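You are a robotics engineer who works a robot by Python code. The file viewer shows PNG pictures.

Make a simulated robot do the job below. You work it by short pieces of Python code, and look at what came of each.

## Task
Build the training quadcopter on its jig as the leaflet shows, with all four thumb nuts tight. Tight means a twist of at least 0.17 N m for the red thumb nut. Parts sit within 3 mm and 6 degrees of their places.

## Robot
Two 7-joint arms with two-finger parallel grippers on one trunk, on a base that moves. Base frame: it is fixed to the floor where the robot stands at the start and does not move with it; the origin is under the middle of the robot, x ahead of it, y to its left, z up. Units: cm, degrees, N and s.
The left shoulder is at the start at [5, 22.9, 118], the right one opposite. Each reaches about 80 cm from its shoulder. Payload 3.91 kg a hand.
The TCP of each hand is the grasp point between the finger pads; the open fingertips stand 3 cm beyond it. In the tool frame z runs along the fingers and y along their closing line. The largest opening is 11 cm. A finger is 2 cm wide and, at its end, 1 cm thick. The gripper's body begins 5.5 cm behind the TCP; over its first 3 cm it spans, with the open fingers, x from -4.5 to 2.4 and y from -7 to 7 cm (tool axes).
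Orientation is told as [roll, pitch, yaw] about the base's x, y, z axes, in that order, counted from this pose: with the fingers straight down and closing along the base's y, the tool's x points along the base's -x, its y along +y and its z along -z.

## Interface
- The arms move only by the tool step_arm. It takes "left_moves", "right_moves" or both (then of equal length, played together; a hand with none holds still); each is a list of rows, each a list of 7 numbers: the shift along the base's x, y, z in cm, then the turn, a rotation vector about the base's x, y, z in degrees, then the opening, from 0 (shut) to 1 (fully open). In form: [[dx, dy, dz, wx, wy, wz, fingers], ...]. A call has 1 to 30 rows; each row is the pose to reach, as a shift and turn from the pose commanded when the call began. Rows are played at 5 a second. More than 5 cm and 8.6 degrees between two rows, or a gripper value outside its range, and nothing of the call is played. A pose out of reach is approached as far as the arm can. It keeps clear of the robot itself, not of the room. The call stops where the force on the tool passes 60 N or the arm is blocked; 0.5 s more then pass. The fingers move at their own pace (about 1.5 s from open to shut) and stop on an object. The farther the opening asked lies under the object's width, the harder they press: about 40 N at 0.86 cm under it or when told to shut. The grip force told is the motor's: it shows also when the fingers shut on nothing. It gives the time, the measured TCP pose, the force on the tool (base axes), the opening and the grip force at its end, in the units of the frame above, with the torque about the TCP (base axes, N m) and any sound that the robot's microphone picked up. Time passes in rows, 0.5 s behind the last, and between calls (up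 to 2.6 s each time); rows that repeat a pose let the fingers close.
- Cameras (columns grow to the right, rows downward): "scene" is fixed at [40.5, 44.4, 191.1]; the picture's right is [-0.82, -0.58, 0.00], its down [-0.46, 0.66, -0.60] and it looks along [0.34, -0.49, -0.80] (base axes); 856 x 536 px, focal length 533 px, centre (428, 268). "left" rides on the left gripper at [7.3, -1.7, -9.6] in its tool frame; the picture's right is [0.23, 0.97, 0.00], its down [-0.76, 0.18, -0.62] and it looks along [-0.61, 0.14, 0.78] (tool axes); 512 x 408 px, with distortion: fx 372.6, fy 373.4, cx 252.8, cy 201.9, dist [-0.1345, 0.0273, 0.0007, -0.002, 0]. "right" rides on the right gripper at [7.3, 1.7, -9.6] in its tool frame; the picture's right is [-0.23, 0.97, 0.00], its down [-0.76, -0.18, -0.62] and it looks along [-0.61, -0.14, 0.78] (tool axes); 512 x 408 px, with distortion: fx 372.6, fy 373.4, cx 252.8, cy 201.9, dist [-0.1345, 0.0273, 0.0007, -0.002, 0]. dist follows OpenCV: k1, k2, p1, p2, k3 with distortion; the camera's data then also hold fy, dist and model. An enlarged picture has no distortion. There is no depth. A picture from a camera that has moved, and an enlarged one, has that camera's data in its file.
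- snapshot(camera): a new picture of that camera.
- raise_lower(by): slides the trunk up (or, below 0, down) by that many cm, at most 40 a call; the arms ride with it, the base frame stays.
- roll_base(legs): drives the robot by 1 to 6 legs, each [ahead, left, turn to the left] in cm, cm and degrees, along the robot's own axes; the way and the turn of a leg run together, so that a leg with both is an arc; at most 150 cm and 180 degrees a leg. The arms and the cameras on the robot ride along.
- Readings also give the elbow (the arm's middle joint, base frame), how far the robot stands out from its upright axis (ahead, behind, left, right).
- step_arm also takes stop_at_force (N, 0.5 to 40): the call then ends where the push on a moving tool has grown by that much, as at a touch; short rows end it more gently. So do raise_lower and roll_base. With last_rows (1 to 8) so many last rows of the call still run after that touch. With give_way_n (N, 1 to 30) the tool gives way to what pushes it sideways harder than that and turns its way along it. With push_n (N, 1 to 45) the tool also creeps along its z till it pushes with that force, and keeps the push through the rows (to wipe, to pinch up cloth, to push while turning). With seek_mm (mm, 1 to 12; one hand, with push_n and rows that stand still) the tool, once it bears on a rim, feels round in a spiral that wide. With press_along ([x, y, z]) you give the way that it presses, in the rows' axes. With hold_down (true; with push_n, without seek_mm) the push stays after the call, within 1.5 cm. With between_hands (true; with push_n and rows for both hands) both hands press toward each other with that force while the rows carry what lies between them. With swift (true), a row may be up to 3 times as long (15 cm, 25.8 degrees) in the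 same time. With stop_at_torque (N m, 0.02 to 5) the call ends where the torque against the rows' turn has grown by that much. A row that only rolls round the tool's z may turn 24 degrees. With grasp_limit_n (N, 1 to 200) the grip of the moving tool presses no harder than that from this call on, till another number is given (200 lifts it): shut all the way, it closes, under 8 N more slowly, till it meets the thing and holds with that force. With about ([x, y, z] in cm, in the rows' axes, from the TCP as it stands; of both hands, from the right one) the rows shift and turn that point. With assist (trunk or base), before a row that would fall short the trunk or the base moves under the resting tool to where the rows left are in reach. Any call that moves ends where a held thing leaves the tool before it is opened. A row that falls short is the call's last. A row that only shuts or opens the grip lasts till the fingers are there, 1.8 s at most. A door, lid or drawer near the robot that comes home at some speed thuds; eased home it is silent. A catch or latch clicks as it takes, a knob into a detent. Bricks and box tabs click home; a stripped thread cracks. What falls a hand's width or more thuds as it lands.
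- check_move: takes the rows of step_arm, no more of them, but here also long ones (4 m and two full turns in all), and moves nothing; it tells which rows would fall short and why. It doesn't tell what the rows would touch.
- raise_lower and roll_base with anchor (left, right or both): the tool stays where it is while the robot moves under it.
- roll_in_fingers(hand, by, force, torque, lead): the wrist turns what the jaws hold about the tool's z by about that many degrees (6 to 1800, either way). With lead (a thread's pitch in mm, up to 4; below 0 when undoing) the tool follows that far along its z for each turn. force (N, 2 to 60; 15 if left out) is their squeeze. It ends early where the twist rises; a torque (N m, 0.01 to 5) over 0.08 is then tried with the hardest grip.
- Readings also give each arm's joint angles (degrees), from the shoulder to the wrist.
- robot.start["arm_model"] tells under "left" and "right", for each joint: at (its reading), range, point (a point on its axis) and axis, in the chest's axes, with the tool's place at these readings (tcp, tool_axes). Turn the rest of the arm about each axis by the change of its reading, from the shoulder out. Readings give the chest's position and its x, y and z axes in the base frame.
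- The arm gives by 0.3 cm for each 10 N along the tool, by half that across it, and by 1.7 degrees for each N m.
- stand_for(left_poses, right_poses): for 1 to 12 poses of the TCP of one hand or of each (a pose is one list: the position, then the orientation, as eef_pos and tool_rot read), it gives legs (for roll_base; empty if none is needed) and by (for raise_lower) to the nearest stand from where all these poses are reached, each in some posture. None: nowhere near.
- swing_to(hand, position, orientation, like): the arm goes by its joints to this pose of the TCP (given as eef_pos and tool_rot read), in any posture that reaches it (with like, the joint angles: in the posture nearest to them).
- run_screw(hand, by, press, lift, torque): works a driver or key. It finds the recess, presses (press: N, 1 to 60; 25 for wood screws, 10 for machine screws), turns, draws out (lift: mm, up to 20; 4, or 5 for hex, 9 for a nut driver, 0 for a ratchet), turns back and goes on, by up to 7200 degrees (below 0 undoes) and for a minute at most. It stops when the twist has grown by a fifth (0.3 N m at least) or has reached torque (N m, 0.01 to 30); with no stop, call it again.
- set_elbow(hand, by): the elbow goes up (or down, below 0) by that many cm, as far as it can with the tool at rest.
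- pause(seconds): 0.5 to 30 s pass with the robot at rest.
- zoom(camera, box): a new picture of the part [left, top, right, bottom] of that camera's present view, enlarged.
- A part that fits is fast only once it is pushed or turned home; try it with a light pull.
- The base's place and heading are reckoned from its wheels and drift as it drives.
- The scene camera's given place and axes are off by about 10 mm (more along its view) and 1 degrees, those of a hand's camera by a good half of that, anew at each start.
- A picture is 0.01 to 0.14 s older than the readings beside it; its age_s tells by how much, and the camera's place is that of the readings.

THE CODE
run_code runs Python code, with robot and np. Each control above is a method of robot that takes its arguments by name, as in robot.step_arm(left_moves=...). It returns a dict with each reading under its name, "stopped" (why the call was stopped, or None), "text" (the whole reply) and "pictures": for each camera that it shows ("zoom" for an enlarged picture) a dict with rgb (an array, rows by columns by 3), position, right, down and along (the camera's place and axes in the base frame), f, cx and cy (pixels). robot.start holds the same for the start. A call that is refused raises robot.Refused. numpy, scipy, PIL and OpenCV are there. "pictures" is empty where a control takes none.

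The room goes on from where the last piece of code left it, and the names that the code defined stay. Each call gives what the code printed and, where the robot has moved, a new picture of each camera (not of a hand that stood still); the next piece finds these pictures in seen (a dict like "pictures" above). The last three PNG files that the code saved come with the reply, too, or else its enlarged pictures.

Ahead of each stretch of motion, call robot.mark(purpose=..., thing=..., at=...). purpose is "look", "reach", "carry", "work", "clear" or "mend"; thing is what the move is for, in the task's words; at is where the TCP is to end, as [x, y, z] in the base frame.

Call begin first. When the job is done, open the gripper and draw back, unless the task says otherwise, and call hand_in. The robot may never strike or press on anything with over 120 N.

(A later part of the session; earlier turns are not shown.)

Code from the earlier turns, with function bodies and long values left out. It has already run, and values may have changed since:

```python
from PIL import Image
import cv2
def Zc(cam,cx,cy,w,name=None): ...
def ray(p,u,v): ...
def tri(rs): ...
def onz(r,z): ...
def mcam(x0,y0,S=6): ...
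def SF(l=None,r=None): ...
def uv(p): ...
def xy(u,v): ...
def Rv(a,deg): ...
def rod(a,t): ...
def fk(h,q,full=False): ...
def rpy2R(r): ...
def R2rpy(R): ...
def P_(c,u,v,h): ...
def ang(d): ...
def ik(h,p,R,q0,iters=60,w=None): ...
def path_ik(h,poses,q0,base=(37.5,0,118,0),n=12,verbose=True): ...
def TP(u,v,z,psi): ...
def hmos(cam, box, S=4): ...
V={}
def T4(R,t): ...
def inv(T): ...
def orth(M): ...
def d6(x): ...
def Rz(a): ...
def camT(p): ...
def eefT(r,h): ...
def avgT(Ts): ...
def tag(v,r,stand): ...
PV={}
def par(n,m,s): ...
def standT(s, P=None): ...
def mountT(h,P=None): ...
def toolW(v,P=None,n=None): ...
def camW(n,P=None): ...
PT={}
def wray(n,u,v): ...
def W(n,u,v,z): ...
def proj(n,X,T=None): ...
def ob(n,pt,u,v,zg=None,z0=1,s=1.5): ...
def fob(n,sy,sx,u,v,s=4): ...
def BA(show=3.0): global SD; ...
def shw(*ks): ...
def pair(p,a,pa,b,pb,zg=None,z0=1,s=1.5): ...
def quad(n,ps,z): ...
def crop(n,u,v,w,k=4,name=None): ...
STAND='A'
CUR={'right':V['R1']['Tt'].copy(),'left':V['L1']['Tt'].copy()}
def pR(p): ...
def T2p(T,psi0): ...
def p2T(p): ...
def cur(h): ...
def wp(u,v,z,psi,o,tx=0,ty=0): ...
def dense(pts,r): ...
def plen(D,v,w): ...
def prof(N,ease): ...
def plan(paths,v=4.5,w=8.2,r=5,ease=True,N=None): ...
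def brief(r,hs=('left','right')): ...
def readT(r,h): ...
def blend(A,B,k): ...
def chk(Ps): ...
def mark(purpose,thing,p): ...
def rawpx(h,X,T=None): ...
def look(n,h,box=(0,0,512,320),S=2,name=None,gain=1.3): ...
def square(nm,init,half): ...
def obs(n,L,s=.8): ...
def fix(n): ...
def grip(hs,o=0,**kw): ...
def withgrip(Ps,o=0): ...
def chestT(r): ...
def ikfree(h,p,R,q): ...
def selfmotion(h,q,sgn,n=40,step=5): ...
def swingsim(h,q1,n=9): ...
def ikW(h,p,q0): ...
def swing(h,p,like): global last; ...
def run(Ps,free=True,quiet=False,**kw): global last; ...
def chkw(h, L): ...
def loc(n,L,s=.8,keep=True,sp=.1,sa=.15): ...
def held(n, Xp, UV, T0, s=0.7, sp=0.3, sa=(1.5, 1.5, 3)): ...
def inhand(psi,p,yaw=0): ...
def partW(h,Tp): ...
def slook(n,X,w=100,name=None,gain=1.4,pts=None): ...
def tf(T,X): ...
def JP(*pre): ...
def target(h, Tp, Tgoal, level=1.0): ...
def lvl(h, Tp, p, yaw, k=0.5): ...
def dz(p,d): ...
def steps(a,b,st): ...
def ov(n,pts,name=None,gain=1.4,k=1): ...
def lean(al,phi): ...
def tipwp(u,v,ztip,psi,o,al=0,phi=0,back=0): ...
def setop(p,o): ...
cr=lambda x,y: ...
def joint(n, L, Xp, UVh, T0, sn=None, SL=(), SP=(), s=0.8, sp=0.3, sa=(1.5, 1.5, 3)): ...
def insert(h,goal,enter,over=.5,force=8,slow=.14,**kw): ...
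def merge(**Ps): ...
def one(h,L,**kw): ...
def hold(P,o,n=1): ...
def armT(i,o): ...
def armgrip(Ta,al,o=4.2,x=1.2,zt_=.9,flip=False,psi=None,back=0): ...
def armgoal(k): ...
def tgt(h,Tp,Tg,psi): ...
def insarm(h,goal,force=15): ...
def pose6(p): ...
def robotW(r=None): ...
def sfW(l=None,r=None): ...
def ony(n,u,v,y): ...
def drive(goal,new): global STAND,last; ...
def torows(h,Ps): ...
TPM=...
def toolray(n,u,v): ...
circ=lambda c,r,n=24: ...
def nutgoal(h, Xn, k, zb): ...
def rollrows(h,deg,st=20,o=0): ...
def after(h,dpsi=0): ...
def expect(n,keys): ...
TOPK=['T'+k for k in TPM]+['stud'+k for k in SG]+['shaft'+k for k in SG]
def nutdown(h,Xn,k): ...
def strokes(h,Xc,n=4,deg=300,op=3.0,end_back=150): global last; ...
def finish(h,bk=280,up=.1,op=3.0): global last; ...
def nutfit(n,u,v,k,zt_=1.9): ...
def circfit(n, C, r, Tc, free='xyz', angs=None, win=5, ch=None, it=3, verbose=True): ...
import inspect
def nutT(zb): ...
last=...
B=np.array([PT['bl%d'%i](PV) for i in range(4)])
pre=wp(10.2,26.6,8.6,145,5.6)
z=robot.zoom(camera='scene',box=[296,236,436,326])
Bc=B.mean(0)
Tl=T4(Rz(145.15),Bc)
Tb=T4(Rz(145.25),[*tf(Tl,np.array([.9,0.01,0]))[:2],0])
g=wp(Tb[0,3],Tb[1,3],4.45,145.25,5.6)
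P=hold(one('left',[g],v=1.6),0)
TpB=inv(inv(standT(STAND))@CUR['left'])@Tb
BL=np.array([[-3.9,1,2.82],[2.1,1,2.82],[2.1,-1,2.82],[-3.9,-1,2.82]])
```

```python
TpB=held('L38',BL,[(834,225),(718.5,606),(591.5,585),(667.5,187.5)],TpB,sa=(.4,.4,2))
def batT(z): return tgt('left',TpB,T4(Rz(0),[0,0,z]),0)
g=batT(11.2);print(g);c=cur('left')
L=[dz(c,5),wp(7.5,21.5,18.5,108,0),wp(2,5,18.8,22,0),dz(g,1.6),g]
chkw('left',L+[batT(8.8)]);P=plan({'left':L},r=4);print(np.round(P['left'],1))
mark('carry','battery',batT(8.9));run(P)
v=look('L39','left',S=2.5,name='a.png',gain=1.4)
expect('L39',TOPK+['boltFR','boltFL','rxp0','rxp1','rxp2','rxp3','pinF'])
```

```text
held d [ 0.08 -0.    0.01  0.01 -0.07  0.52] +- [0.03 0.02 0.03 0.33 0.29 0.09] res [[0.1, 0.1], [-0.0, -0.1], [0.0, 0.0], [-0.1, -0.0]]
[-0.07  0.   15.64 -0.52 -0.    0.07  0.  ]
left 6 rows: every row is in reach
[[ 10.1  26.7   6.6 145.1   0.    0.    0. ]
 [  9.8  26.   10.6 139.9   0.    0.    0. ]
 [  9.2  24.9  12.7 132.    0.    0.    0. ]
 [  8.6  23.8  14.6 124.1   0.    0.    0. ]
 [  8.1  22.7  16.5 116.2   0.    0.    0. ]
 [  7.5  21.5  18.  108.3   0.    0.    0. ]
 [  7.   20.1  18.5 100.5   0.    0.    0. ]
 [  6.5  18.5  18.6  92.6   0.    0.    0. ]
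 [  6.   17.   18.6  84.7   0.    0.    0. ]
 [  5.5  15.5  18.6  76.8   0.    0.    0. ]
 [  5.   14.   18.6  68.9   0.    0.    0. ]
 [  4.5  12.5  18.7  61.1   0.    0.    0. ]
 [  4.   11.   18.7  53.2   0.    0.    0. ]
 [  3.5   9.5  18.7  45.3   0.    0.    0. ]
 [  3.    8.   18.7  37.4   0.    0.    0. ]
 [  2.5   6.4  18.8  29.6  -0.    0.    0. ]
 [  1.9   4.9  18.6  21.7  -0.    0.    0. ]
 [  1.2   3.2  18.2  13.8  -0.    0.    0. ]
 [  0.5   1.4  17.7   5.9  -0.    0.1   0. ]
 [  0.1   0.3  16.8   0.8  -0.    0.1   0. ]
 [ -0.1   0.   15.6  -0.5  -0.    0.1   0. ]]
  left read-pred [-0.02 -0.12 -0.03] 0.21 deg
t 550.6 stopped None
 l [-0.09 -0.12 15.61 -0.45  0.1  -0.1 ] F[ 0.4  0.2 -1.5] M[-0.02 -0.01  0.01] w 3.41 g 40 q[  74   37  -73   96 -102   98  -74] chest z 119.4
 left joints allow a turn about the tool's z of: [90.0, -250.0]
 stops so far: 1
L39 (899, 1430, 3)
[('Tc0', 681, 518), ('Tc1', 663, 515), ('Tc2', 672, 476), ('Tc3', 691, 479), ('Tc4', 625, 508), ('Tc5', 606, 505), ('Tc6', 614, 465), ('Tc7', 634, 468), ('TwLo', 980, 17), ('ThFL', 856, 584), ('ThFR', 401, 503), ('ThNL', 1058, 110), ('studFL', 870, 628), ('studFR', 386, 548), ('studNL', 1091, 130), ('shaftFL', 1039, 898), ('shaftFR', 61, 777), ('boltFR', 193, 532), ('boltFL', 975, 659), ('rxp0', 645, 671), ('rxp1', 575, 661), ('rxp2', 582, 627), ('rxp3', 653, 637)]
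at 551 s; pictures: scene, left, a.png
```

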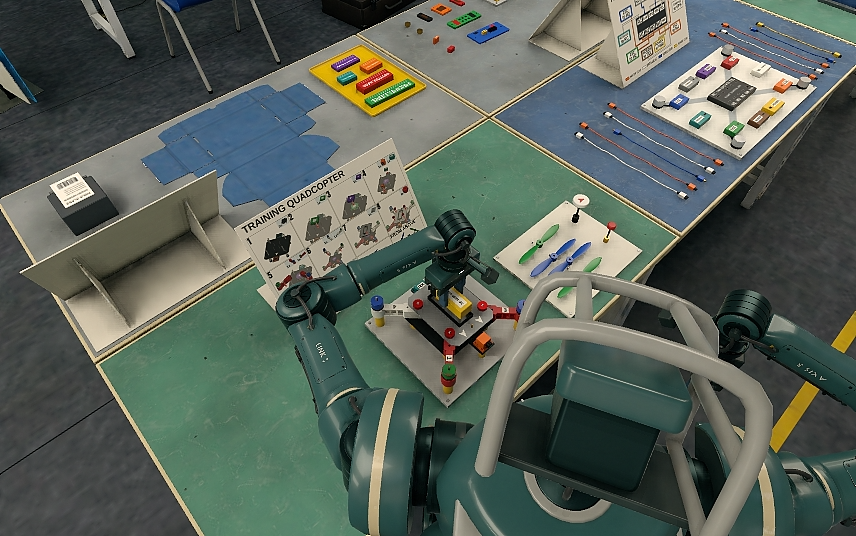

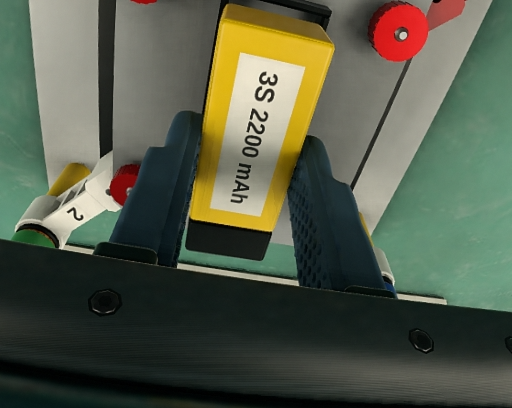

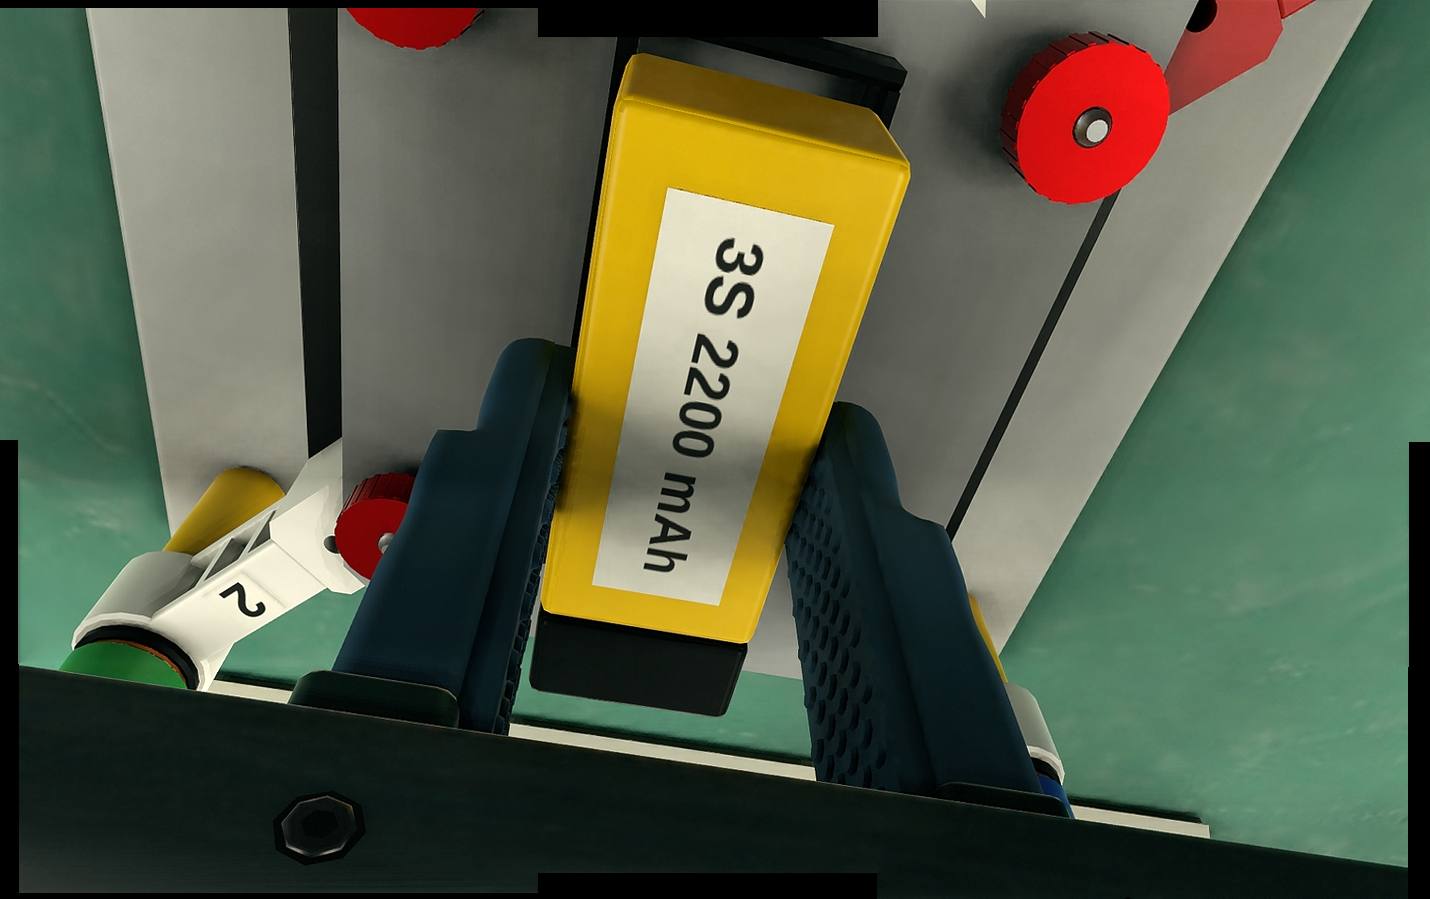

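```python
print(TPM)
loc('L39',[('studNL',1097,131),('TwLo',986,18),('studFR',389,547)],keep=False)
T=partW('left',TpB)
tray=[[x,y,9.95] for x in (-5.05,5.05) for y in np.linspace(-2.08,2.08,9)]+[[x,y,9.95] for y in (-2.08,2.08) for x in np.linspace(-5.05,5.05,21)]
batb=tf(T,np.array([[-4.7,y,0] for y in np.linspace(-1.7,1.7,9)]))
im=ov('L39',tray+list(batb),k=2,gain=2.5);Image.fromarray(im[0:760,1060:2400]).save('a.png')
for nm,px in dict(l1=(339,100),l2=(342,430),r1=(1112,190),r2=(948,528)).items(): print(nm,W('L39',*px,8.9))
slook('s1',[0,0,10],60,'b.png',pts=tray+list(tf(T,np.array([[x,y,z] for x in (-4.7,4.7) for y in (-1.7,1.7) for z in (0,2.8)]))),gain=2)
```

```text
{'c0': [4.1, 0.8, 0], 'c1': [4.1, 0.4, 0], 'c2': [3.1, 0.4, 0], 'c3': [3.1, 0.8, 0], 'c4': [4.1, -0.4, 0], 'c5': [4.1, -0.8, 0], 'c6': [3.1, -0.8, 0], 'c7': [3.1, -0.4, 0], 'tL': [-7.72, 2.5, 0], 'tR': [-7.72, -2.5, 0], 'wLo': [-5.92, 3.25, 0], 'wRo': [-5.92, -3.25, 0], 'wLi': [-5.92, 1.75, 0], 'wRi': [-5.92, -1.75, 0], 'nL': [-6.37, 2.5, 0], 'nR': [-6.37, -2.5, 0], 'hFL': [5, 5, 0], 'hFR': [5, -5, 0], 'hNL': [-5, 5, 0], 'hNR': [-5, -5, 0]}
L39 dv [-0.01 -0.07 -0.01  0.06 -0.05 -0.14] res [[0.1, -0.3], [-0.2, 0.1], [0.1, 0.2]]
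fix left [-0.04 -0.11 15.63 -0.34  0.02 -0.12  0.  ]
part at [ 0.05 -0.11 11.19] rpy [ 0.02 -0.19  0.18]
l1 [-2.6  -6.29  8.9 ]
l2 [ 3.49 -6.32  8.9 ]
r1 [-3.99  6.36  8.9 ]
r2 [3.17 6.31 8.9 ]
at 551 s; pictures: a.png, b.png
```

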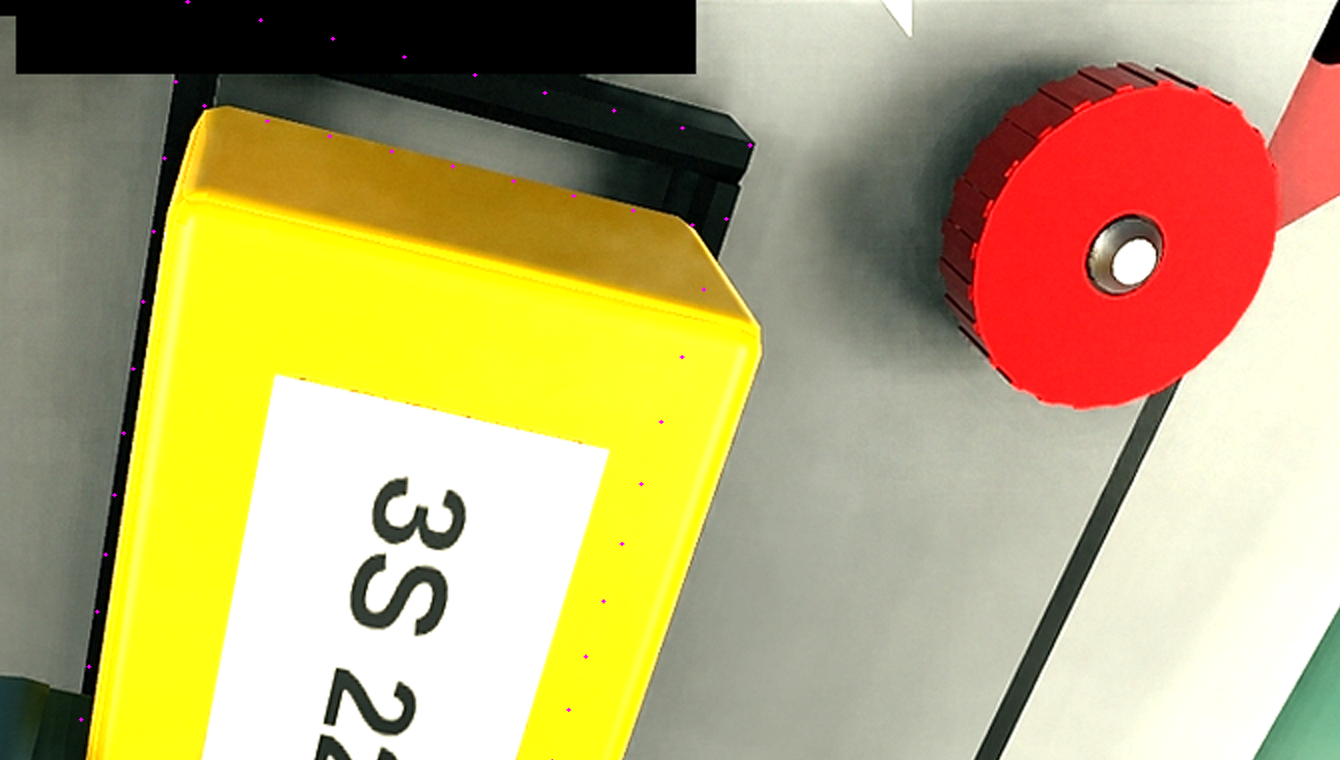

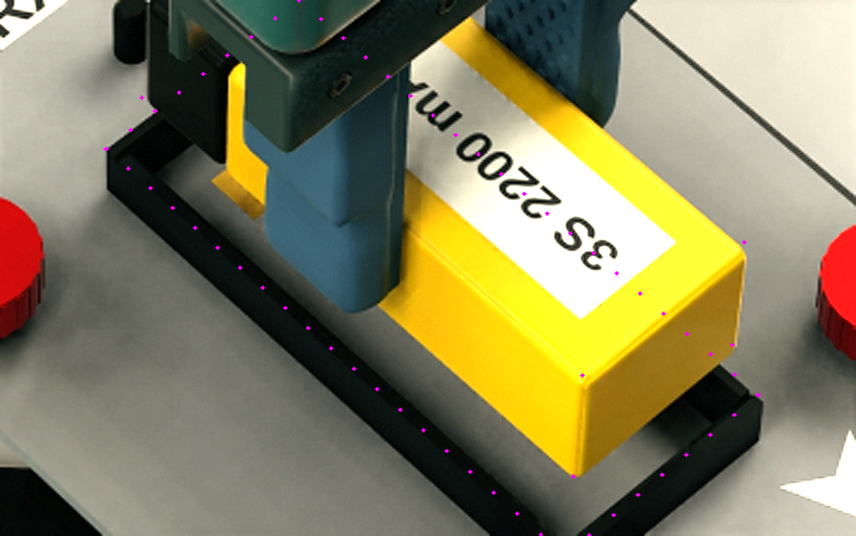

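```python
goal=batT(8.9);goal[0]+=.015;mark('carry','battery',goal)
insert('left',goal,1.1,over=.5,force=9);T=partW('left',TpB)
v=look('L40','left',S=2.5,name='a.png',gain=1.6)
```

```text
16 rows; goal [-0.05  0.   13.34 -0.52 -0.    0.07  0.  ]
  left read-pred [ 0.01 -0.05  0.89] 0.34 deg
t 553.6 stopped stopped in row 12 (left hand): the force on the tool changed by as much as was asked; the commanded pose now lies on the row's line, as far along as the tool got
 l [-0.05 -0.05 13.73 -0.35  0.1  -0.2 ] F[-1.2 -0.8 -1.8] M[-0.03 -0.09 -0.01] w 3.41 g 40 q[  72   37  -74   96 -104   96  -74] chest z 119.4
 left joints allow a turn about the tool's z of: [90.0, -250.0]
 stops so far: 1
 stopped in row 12 (left hand): the force on the tool changed by as much as was asked; the commanded pose now lies on the row's line, as far along as the tool got
part at [ 0.04 -0.04  9.29] rpy [ 0.1  -0.27  0.17]
L40 (899, 1430, 3)
at 554 s; pictures: scene, left, a.png
```

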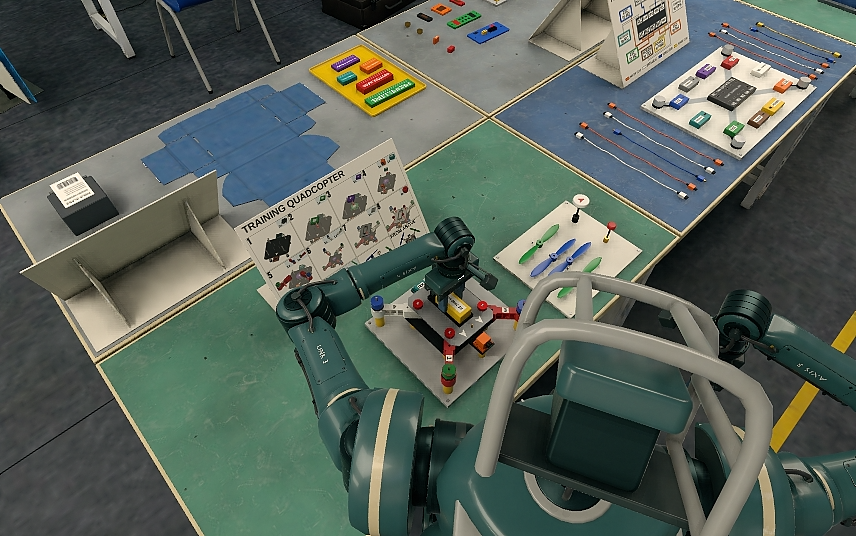

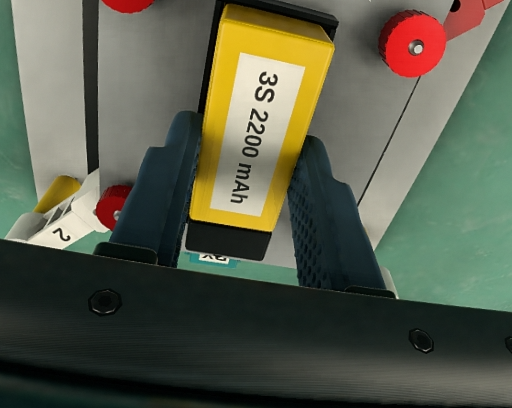

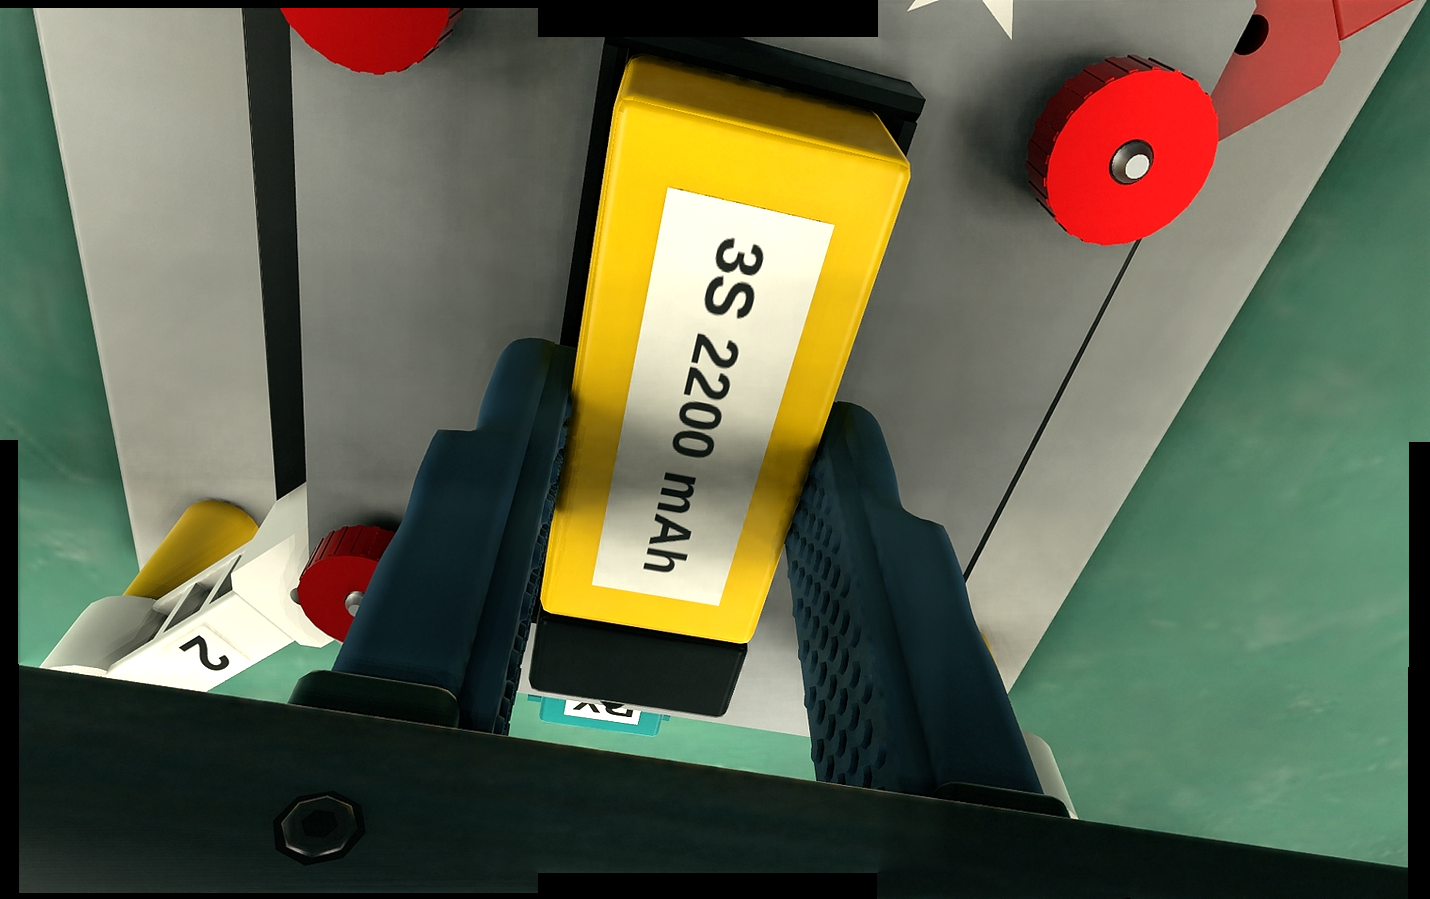

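```python
c=cur('left');g=c.copy();g[3:6]=[-.45,0,0];mark('work','battery',dz(g,-.4))
run({'left':np.array(steps(c,dz(g,-1.5),.15))},stop_at_force=25);T=partW('left',TpB);print([l for l in last['text'].split('\n') if 'heard' in l])
v=look('L41','left',S=2.5,name='a.png',gain=1.6)
```

```text
left read-pred [-0.04  0.17  1.02] 0.17 deg
t 555.8 stopped None
 l [-0.09  0.12 13.25 -0.55 -0.1   0.1 ] F[-0.1  2.3 17.5] M[ 0.2  -0.16  0.03] w 3.41 g 39 q[  72   37  -74   96 -104   95  -75] chest z 119.2
 left joints allow a turn about the tool's z of: [90.0, -250.0]
 heard: snap
 stops so far: 1
part at [-0.02  0.11  8.81] rpy [-0.09  0.03 -0.03]
['heard: snap']
L41 (899, 1430, 3)
at 556 s; pictures: scene, left, a.png
```

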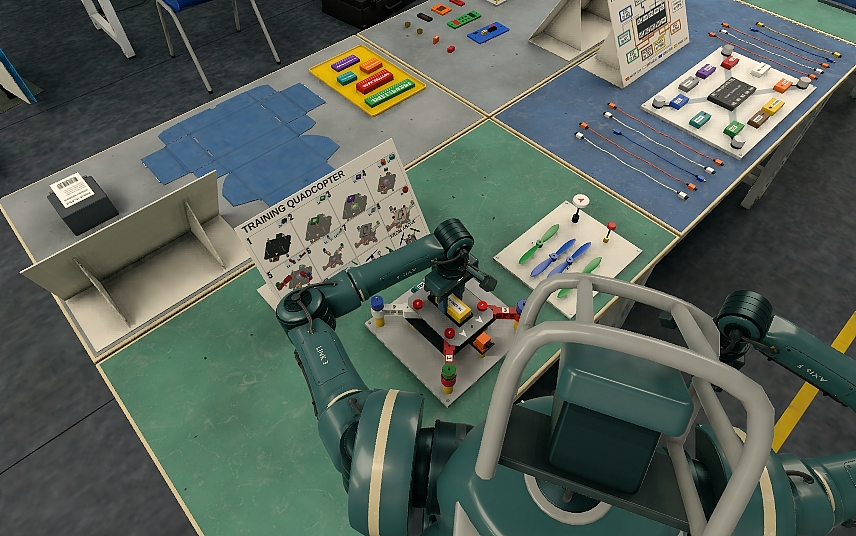

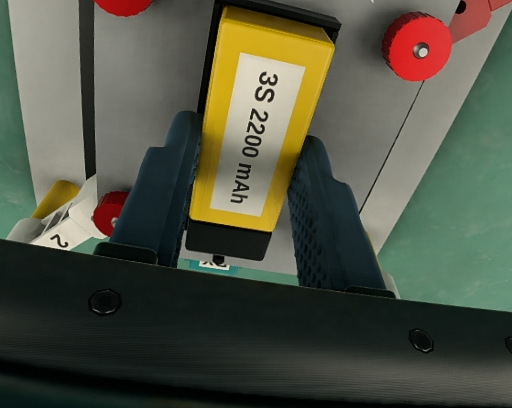

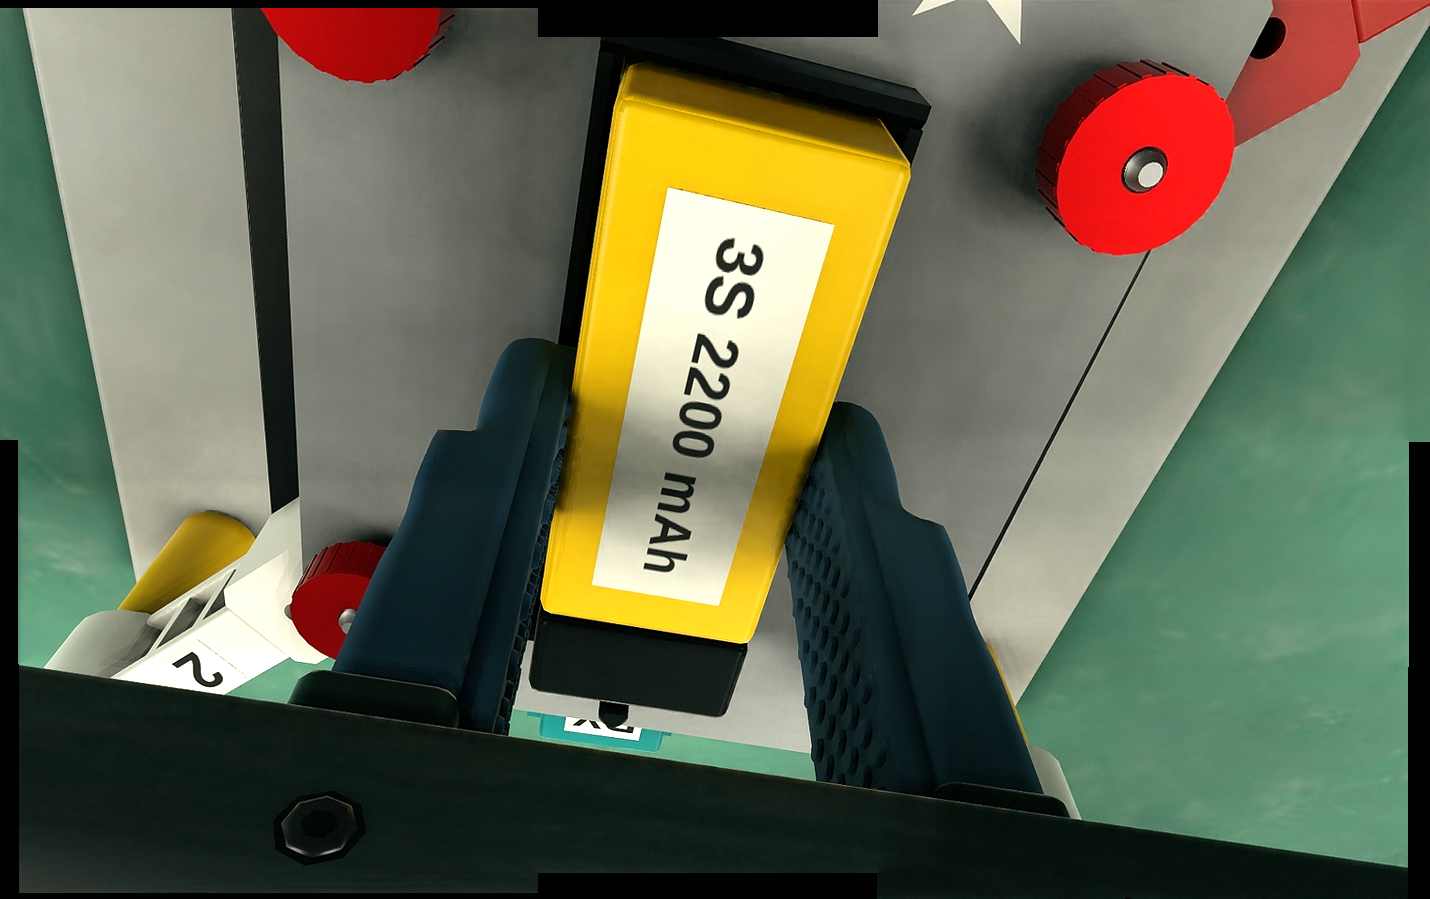

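```python
slook('s2',[-4,-47,5],70,'a.png',gain=1.2)
slook('s3',[-6,-33,1],130,'b.png',gain=1.2)
for k in ['pg1','pb1','pb2','pg2','bbFL','bbFR','bbNR','pinF','shaftNL','shaftFL','shaftFR','shaftNR']: print(k,PT[k](PV))
print([k for k in V])
```

```text
pg1 [  1.47 -34.27   2.1 ]
pb1 [ -3.91 -33.36   2.1 ]
pb2 [ -7.37 -35.36   2.1 ]
pg2 [-12.35 -33.2    2.1 ]
bbFL [  6.07 -23.39   0.95]
bbFR [  6.07 -51.59   0.95]
bbNR [-17.16 -51.59   0.95]
pinF [-6.8   0.03  9.91]
shaftNL [-11.36  11.29  12.06]
shaftFL [11.31 11.31 12.03]
shaftFR [ 11.34 -11.3   12.06]
shaftNR [-11.31 -11.31  12.03]
['R1', 'L1', 'sA', 'sB', 'sC', 'L0', 'R0a', 'R0b', 'R2', 'L2', 'R3', 'R4', 's1', 'R5', 'S', 'L3', 'R6', 's2', 'L4', 'R7', 'R8', 'L5', 'R9', 'L6', 'L7', 'L8', 'L9', 'R10', 'L10', 'R11', 'R12', 'R13', 'L11', 'R14', 'sD', 'R15', 'R16', 'R17', 'R18', 'R19', 'sE', 'R20', 'R21', 'R22', 'R23', 'R24', 'L12', 'L13', 'L14', 'sF', 'L15', 'L16', 'L17', 'L18', 'L19', 'L20', 'L21', 'L22', 'L23', 'L24', 'L25', 'L26', 'L27', 'L28', 'L29', 'L30', 'L31', 'L32', 'L33', 'L34', 'L35', 'L36', 'L37', 'L38', 'L39', 'L40', 'L41', 's3']
at 556 s; pictures: a.png, b.png
```

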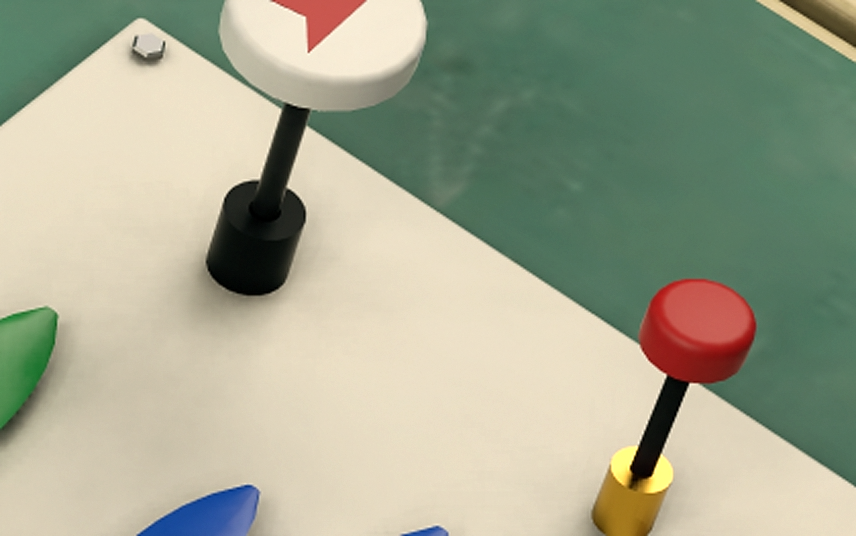

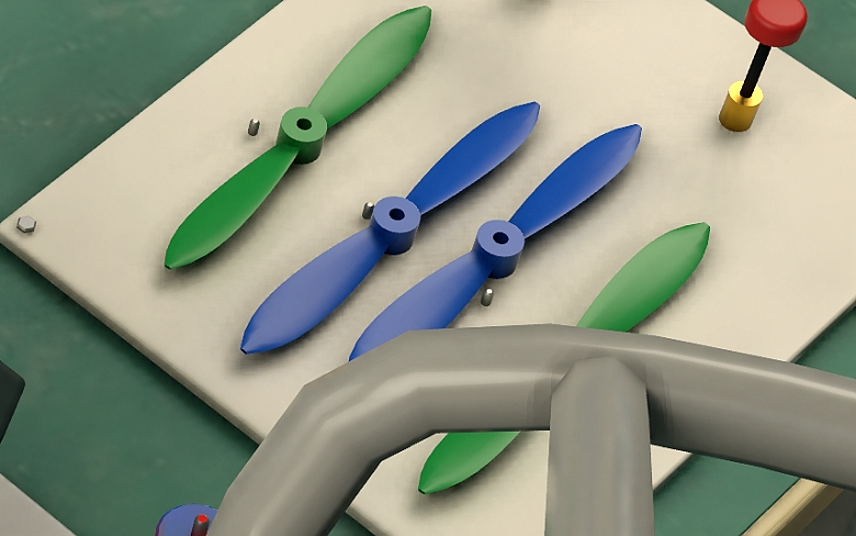

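```python
slook('s2',[-4,-48,6],100,'a.png',gain=1.2)
expect('s2',['bbFR','bbNR','pg1'])
Image.fromarray(np.clip(V['R9']['rgb']*1.2,0,255).astype(np.uint8)).save('b.png');print(V['R9']['rgb'].shape, camW('R9')[:3,3])
```

```text
[('bbFR', 203, 152)]
(761, 1279, 3) [ 14.04 -66.42  29.06]
at 556 s; pictures: a.png, b.png
```

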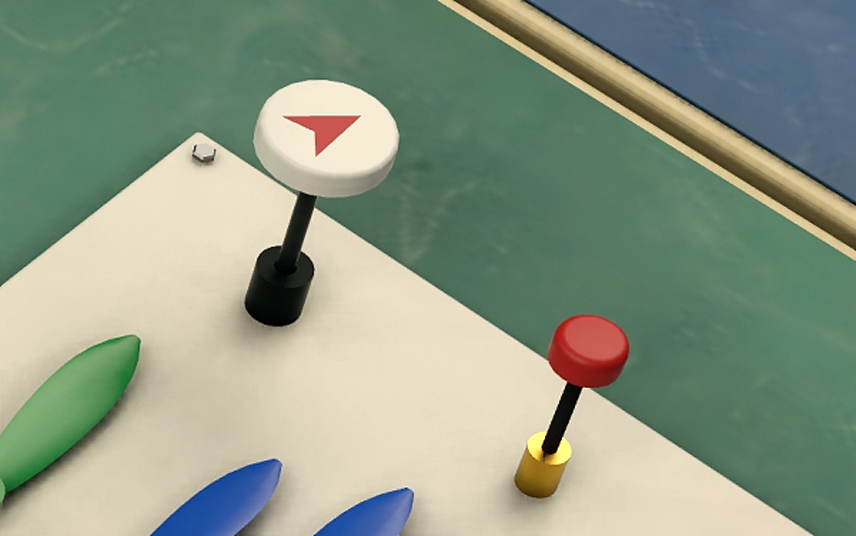

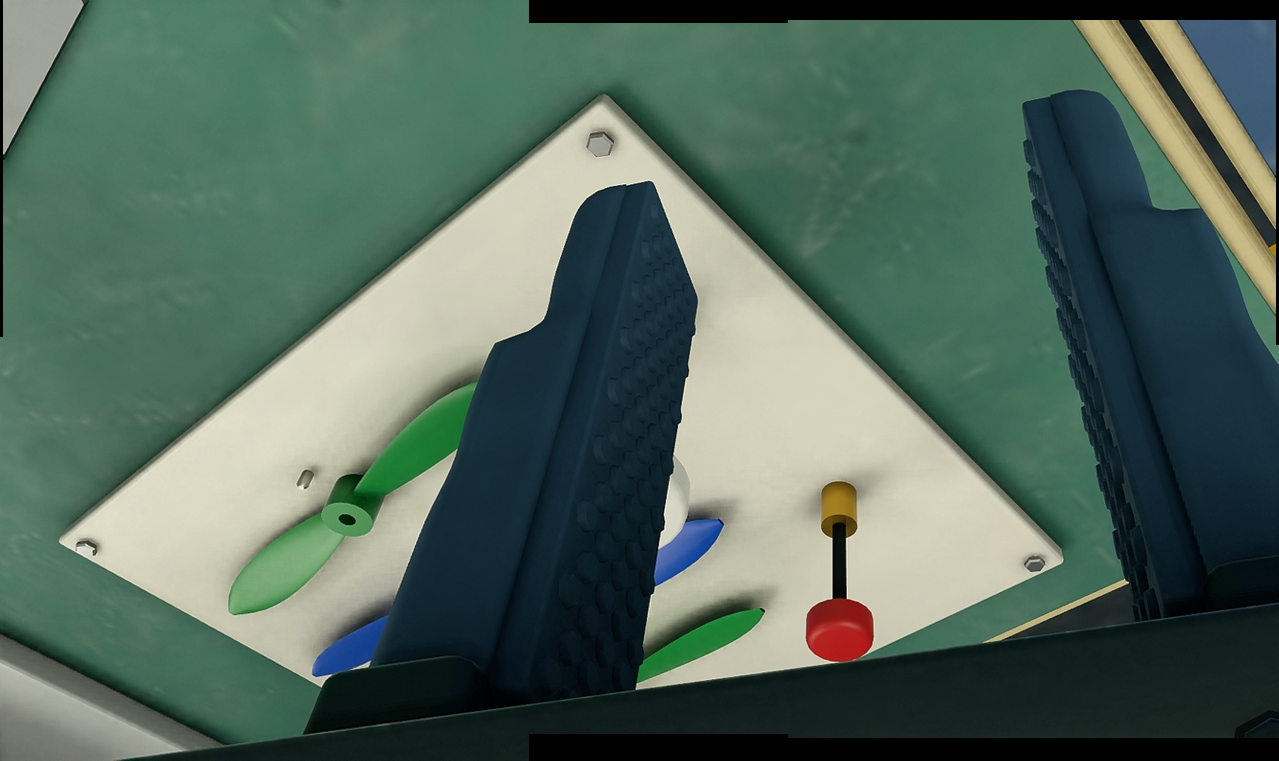

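```python
ZB=0.7
print('ant base top',tri([wray('s2',549,450),wray('R9',839,526)]) if 0 else '')
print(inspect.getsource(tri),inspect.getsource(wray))
im=V['s2']['rgb'][60:220,230:420];Image.fromarray(cv2.resize(im,None,fx=5,fy=5,interpolation=cv2.INTER_CUBIC)).save('a.png')
z=robot.zoom(camera='scene',box=[345,225,435,290]);Image.fromarray(z['pictures']['zoom']['rgb']).save('b.png')
```

```text
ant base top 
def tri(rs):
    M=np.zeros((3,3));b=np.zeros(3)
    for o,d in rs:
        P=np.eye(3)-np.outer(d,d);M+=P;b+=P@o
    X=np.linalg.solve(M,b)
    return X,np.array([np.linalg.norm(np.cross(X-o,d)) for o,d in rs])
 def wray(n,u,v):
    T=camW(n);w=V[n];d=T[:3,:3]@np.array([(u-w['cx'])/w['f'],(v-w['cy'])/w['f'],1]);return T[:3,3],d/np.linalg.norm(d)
at 556 s; pictures: a.png, b.png
```

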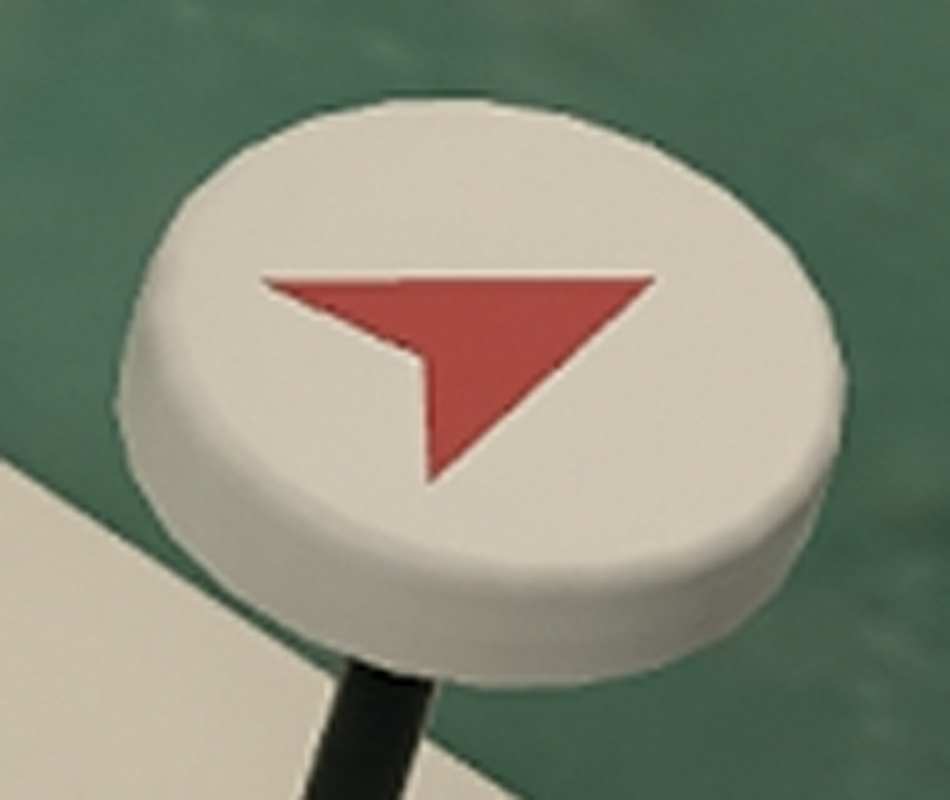

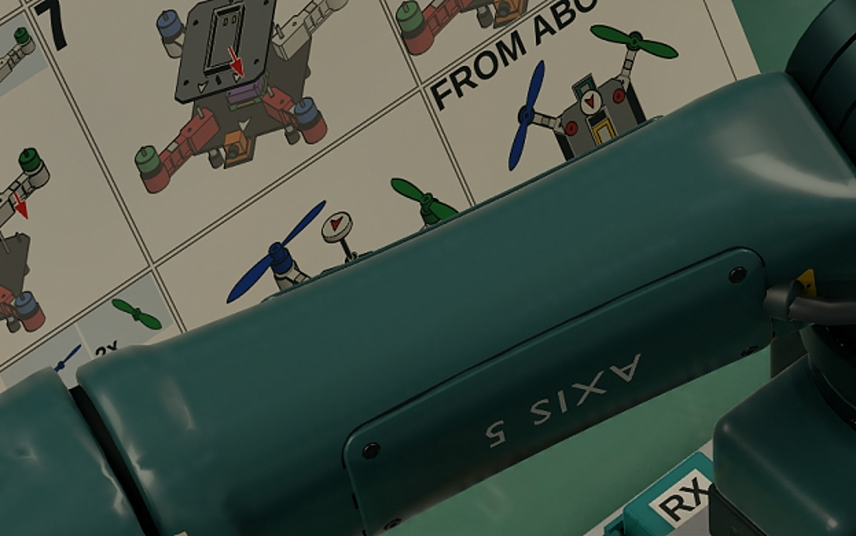

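```python
print('ant socket top',tri([wray('s2',549,450),wray('R9',839,526)]))
print('ant cap top',tri([wray('s2',591,340),wray('R9',840,640)]))
print('ant foot',tri([wray('s2',536,480),wray('R9',839,494)]))
print('board corner',tri([wray('s2',198,132),wray('R9',604,95)]))
for z in (.6,.8): print('gps foot',z,W('s2',273,302,z))
for z in (8.5,9,9.5,10): print('gps top',z,W('s2',328,127,z))
zt=9.3
A=[W('s2',230+(u+.5)/5-.5,60+(v+.5)/5-.5,zt) for u,v in [(657,277),(260,280),(430,485),(424,357)]];print(np.array(A),'heading',ang((A[0]-(A[1]+A[2])/2)[:2]),ang((A[0]-A[3])[:2]), np.linalg.norm(A[1]-A[2]))
print('disc dia',np.linalg.norm(W('s2',254,140,9)-W('s2',399,136,9)),'cap dia',np.linalg.norm(W('s2',548,352,7.5)-W('s2',629,350,7.5)))
```

```text
ant socket top (array([ -9.58, -48.02,   2.3 ]), array([0.02, 0.02]))
ant cap top (array([ -9.51, -48.08,   7.19]), array([0.03, 0.03]))
ant foot (array([ -9.53, -48.07,   0.81]), array([0.01, 0.01]))
board corner (array([  6.93, -52.61,   0.5 ]), array([0.04, 0.04]))
gps foot 0.6 [  0.61 -48.28   0.6 ]
gps foot 0.8 [  0.53 -48.1    0.8 ]
gps top 8.5 [  0.59 -48.21   8.5 ]
gps top 9 [  0.37 -47.73   9.  ]
gps top 9.5 [  0.14 -47.25   9.5 ]
gps top 10 [ -0.08 -46.77  10.  ]
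[[ -0.14 -48.57   9.3 ]
 [  1.48 -46.81   9.3 ]
 [ -0.27 -46.18   9.3 ]
 [  0.41 -47.01   9.3 ]] heading -109.7 -109.3 1.8608654290385511
disc dia 4.384463997271671 cap dia 2.3912339867828436
at 556 s; pictures: none, as the robot has not moved
```

```python
cm=dz(g,-1.5);CUR['left']=standT(STAND)@p2T(cm);print(cur('left'))
a=setop(dz(cm,1.05),0);b=setop(a,5.0)
mark('clear','battery',wp(3.5,31.5,22,10,5))
run({'left':np.array([dz(cm,.6),a,b])},quiet=True,free=True)
CUR['left']=standT(STAND)@p2T(b)
L=[dz(b,4.5),wp(1,8,21.5,3,5),wp(3.5,31.5,22,10,5)]
chkw('left',L);run(plan({'left':L},r=4))
slook('s1',[0,0,10],70,'a.png',gain=1.6,pts=[[x,y,z] for x in (-4.7,4.7) for y in (-1.7,1.7) for z in (11.7,)]+[[6.8,0,9.95],[-6.8,0,9.95]])
z=robot.zoom(camera='scene',box=[345,215,445,285]);Image.fromarray(z['pictures']['zoom']['rgb']).save('b.png')
```

```text
[-0.05 -0.05 12.23 -0.45  0.    0.    0.  ]
left 3 rows: every row is in reach
  left read-pred [0.13 0.14 0.07] 0.60 deg
t 559.2 stopped None
 l [ 3.63 31.64 22.07  9.85 -0.38  0.44] F[ 1.3 -0.2 -0.3] M[0.02 0.   0.01] w 5.08 g 0 q[ 68 105 -63 134 -82  90 -90] chest z 119.4
 left joints allow a turn about the tool's z of: [80.0, -260.0]
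 stops so far: 1
at 559 s; pictures: scene, left, a.png, b.png
```

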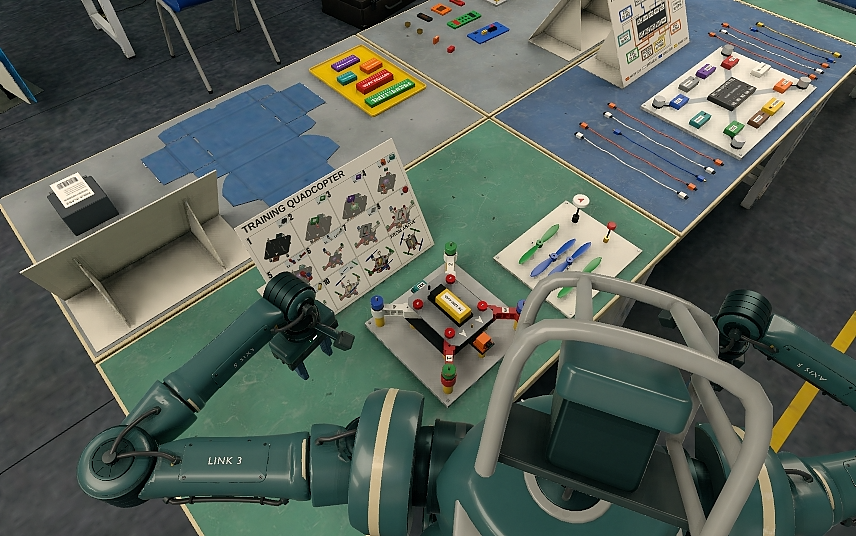

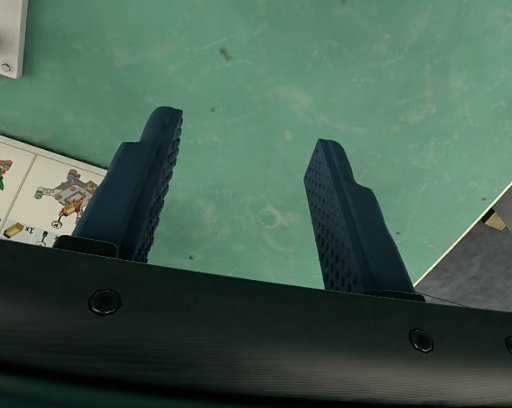

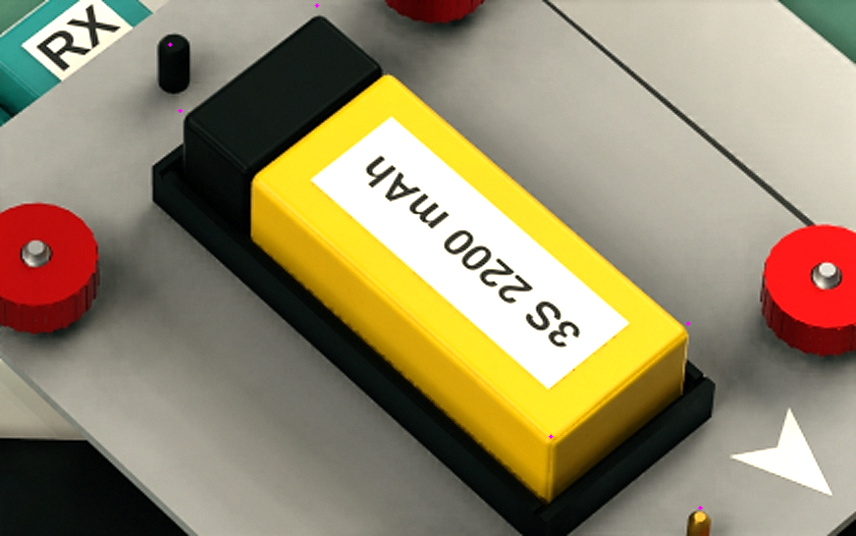

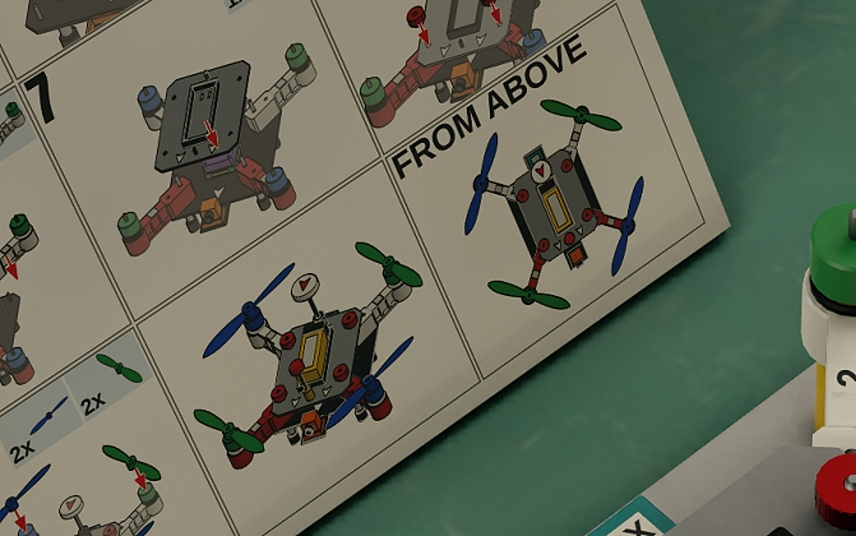

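```python
z=robot.zoom(camera='scene',box=[396,226,426,258]);im=z['pictures']['zoom']['rgb'];print(im.shape)
Image.fromarray(np.clip(cv2.resize(im,None,fx=1.8,fy=1.8,interpolation=cv2.INTER_CUBIC)*1.4,0,255).astype(np.uint8)).save('b.png')
pr=[wp(0.53,-48.1,9.8,-111,6),wp(6.8,0,18,-181,0),wp(-9.5,-48,8.5,-90,4),wp(-6.8,0,16.5,-90,0),wp(1.47,-34.3,4,-90,4),wp(-12.35,-33.2,4,-90,4),wp(11.3,11.3,14.3,-45,0),wp(11.3,11.3,21,-45,0),wp(-11.3,11.3,14.3,-135,0),wp(-11.3,-11.3,14.3,-45,0),wp(11.3,-11.3,14.3,-135,0)]
print(sfW(r=pr),robotW())
```

```text
(536, 856, 3)
[-44.44  15.46  10.4    0.  ] [-43.59  26.04 -49.6   37.51]
at 559 s; pictures: scene, b.png
```

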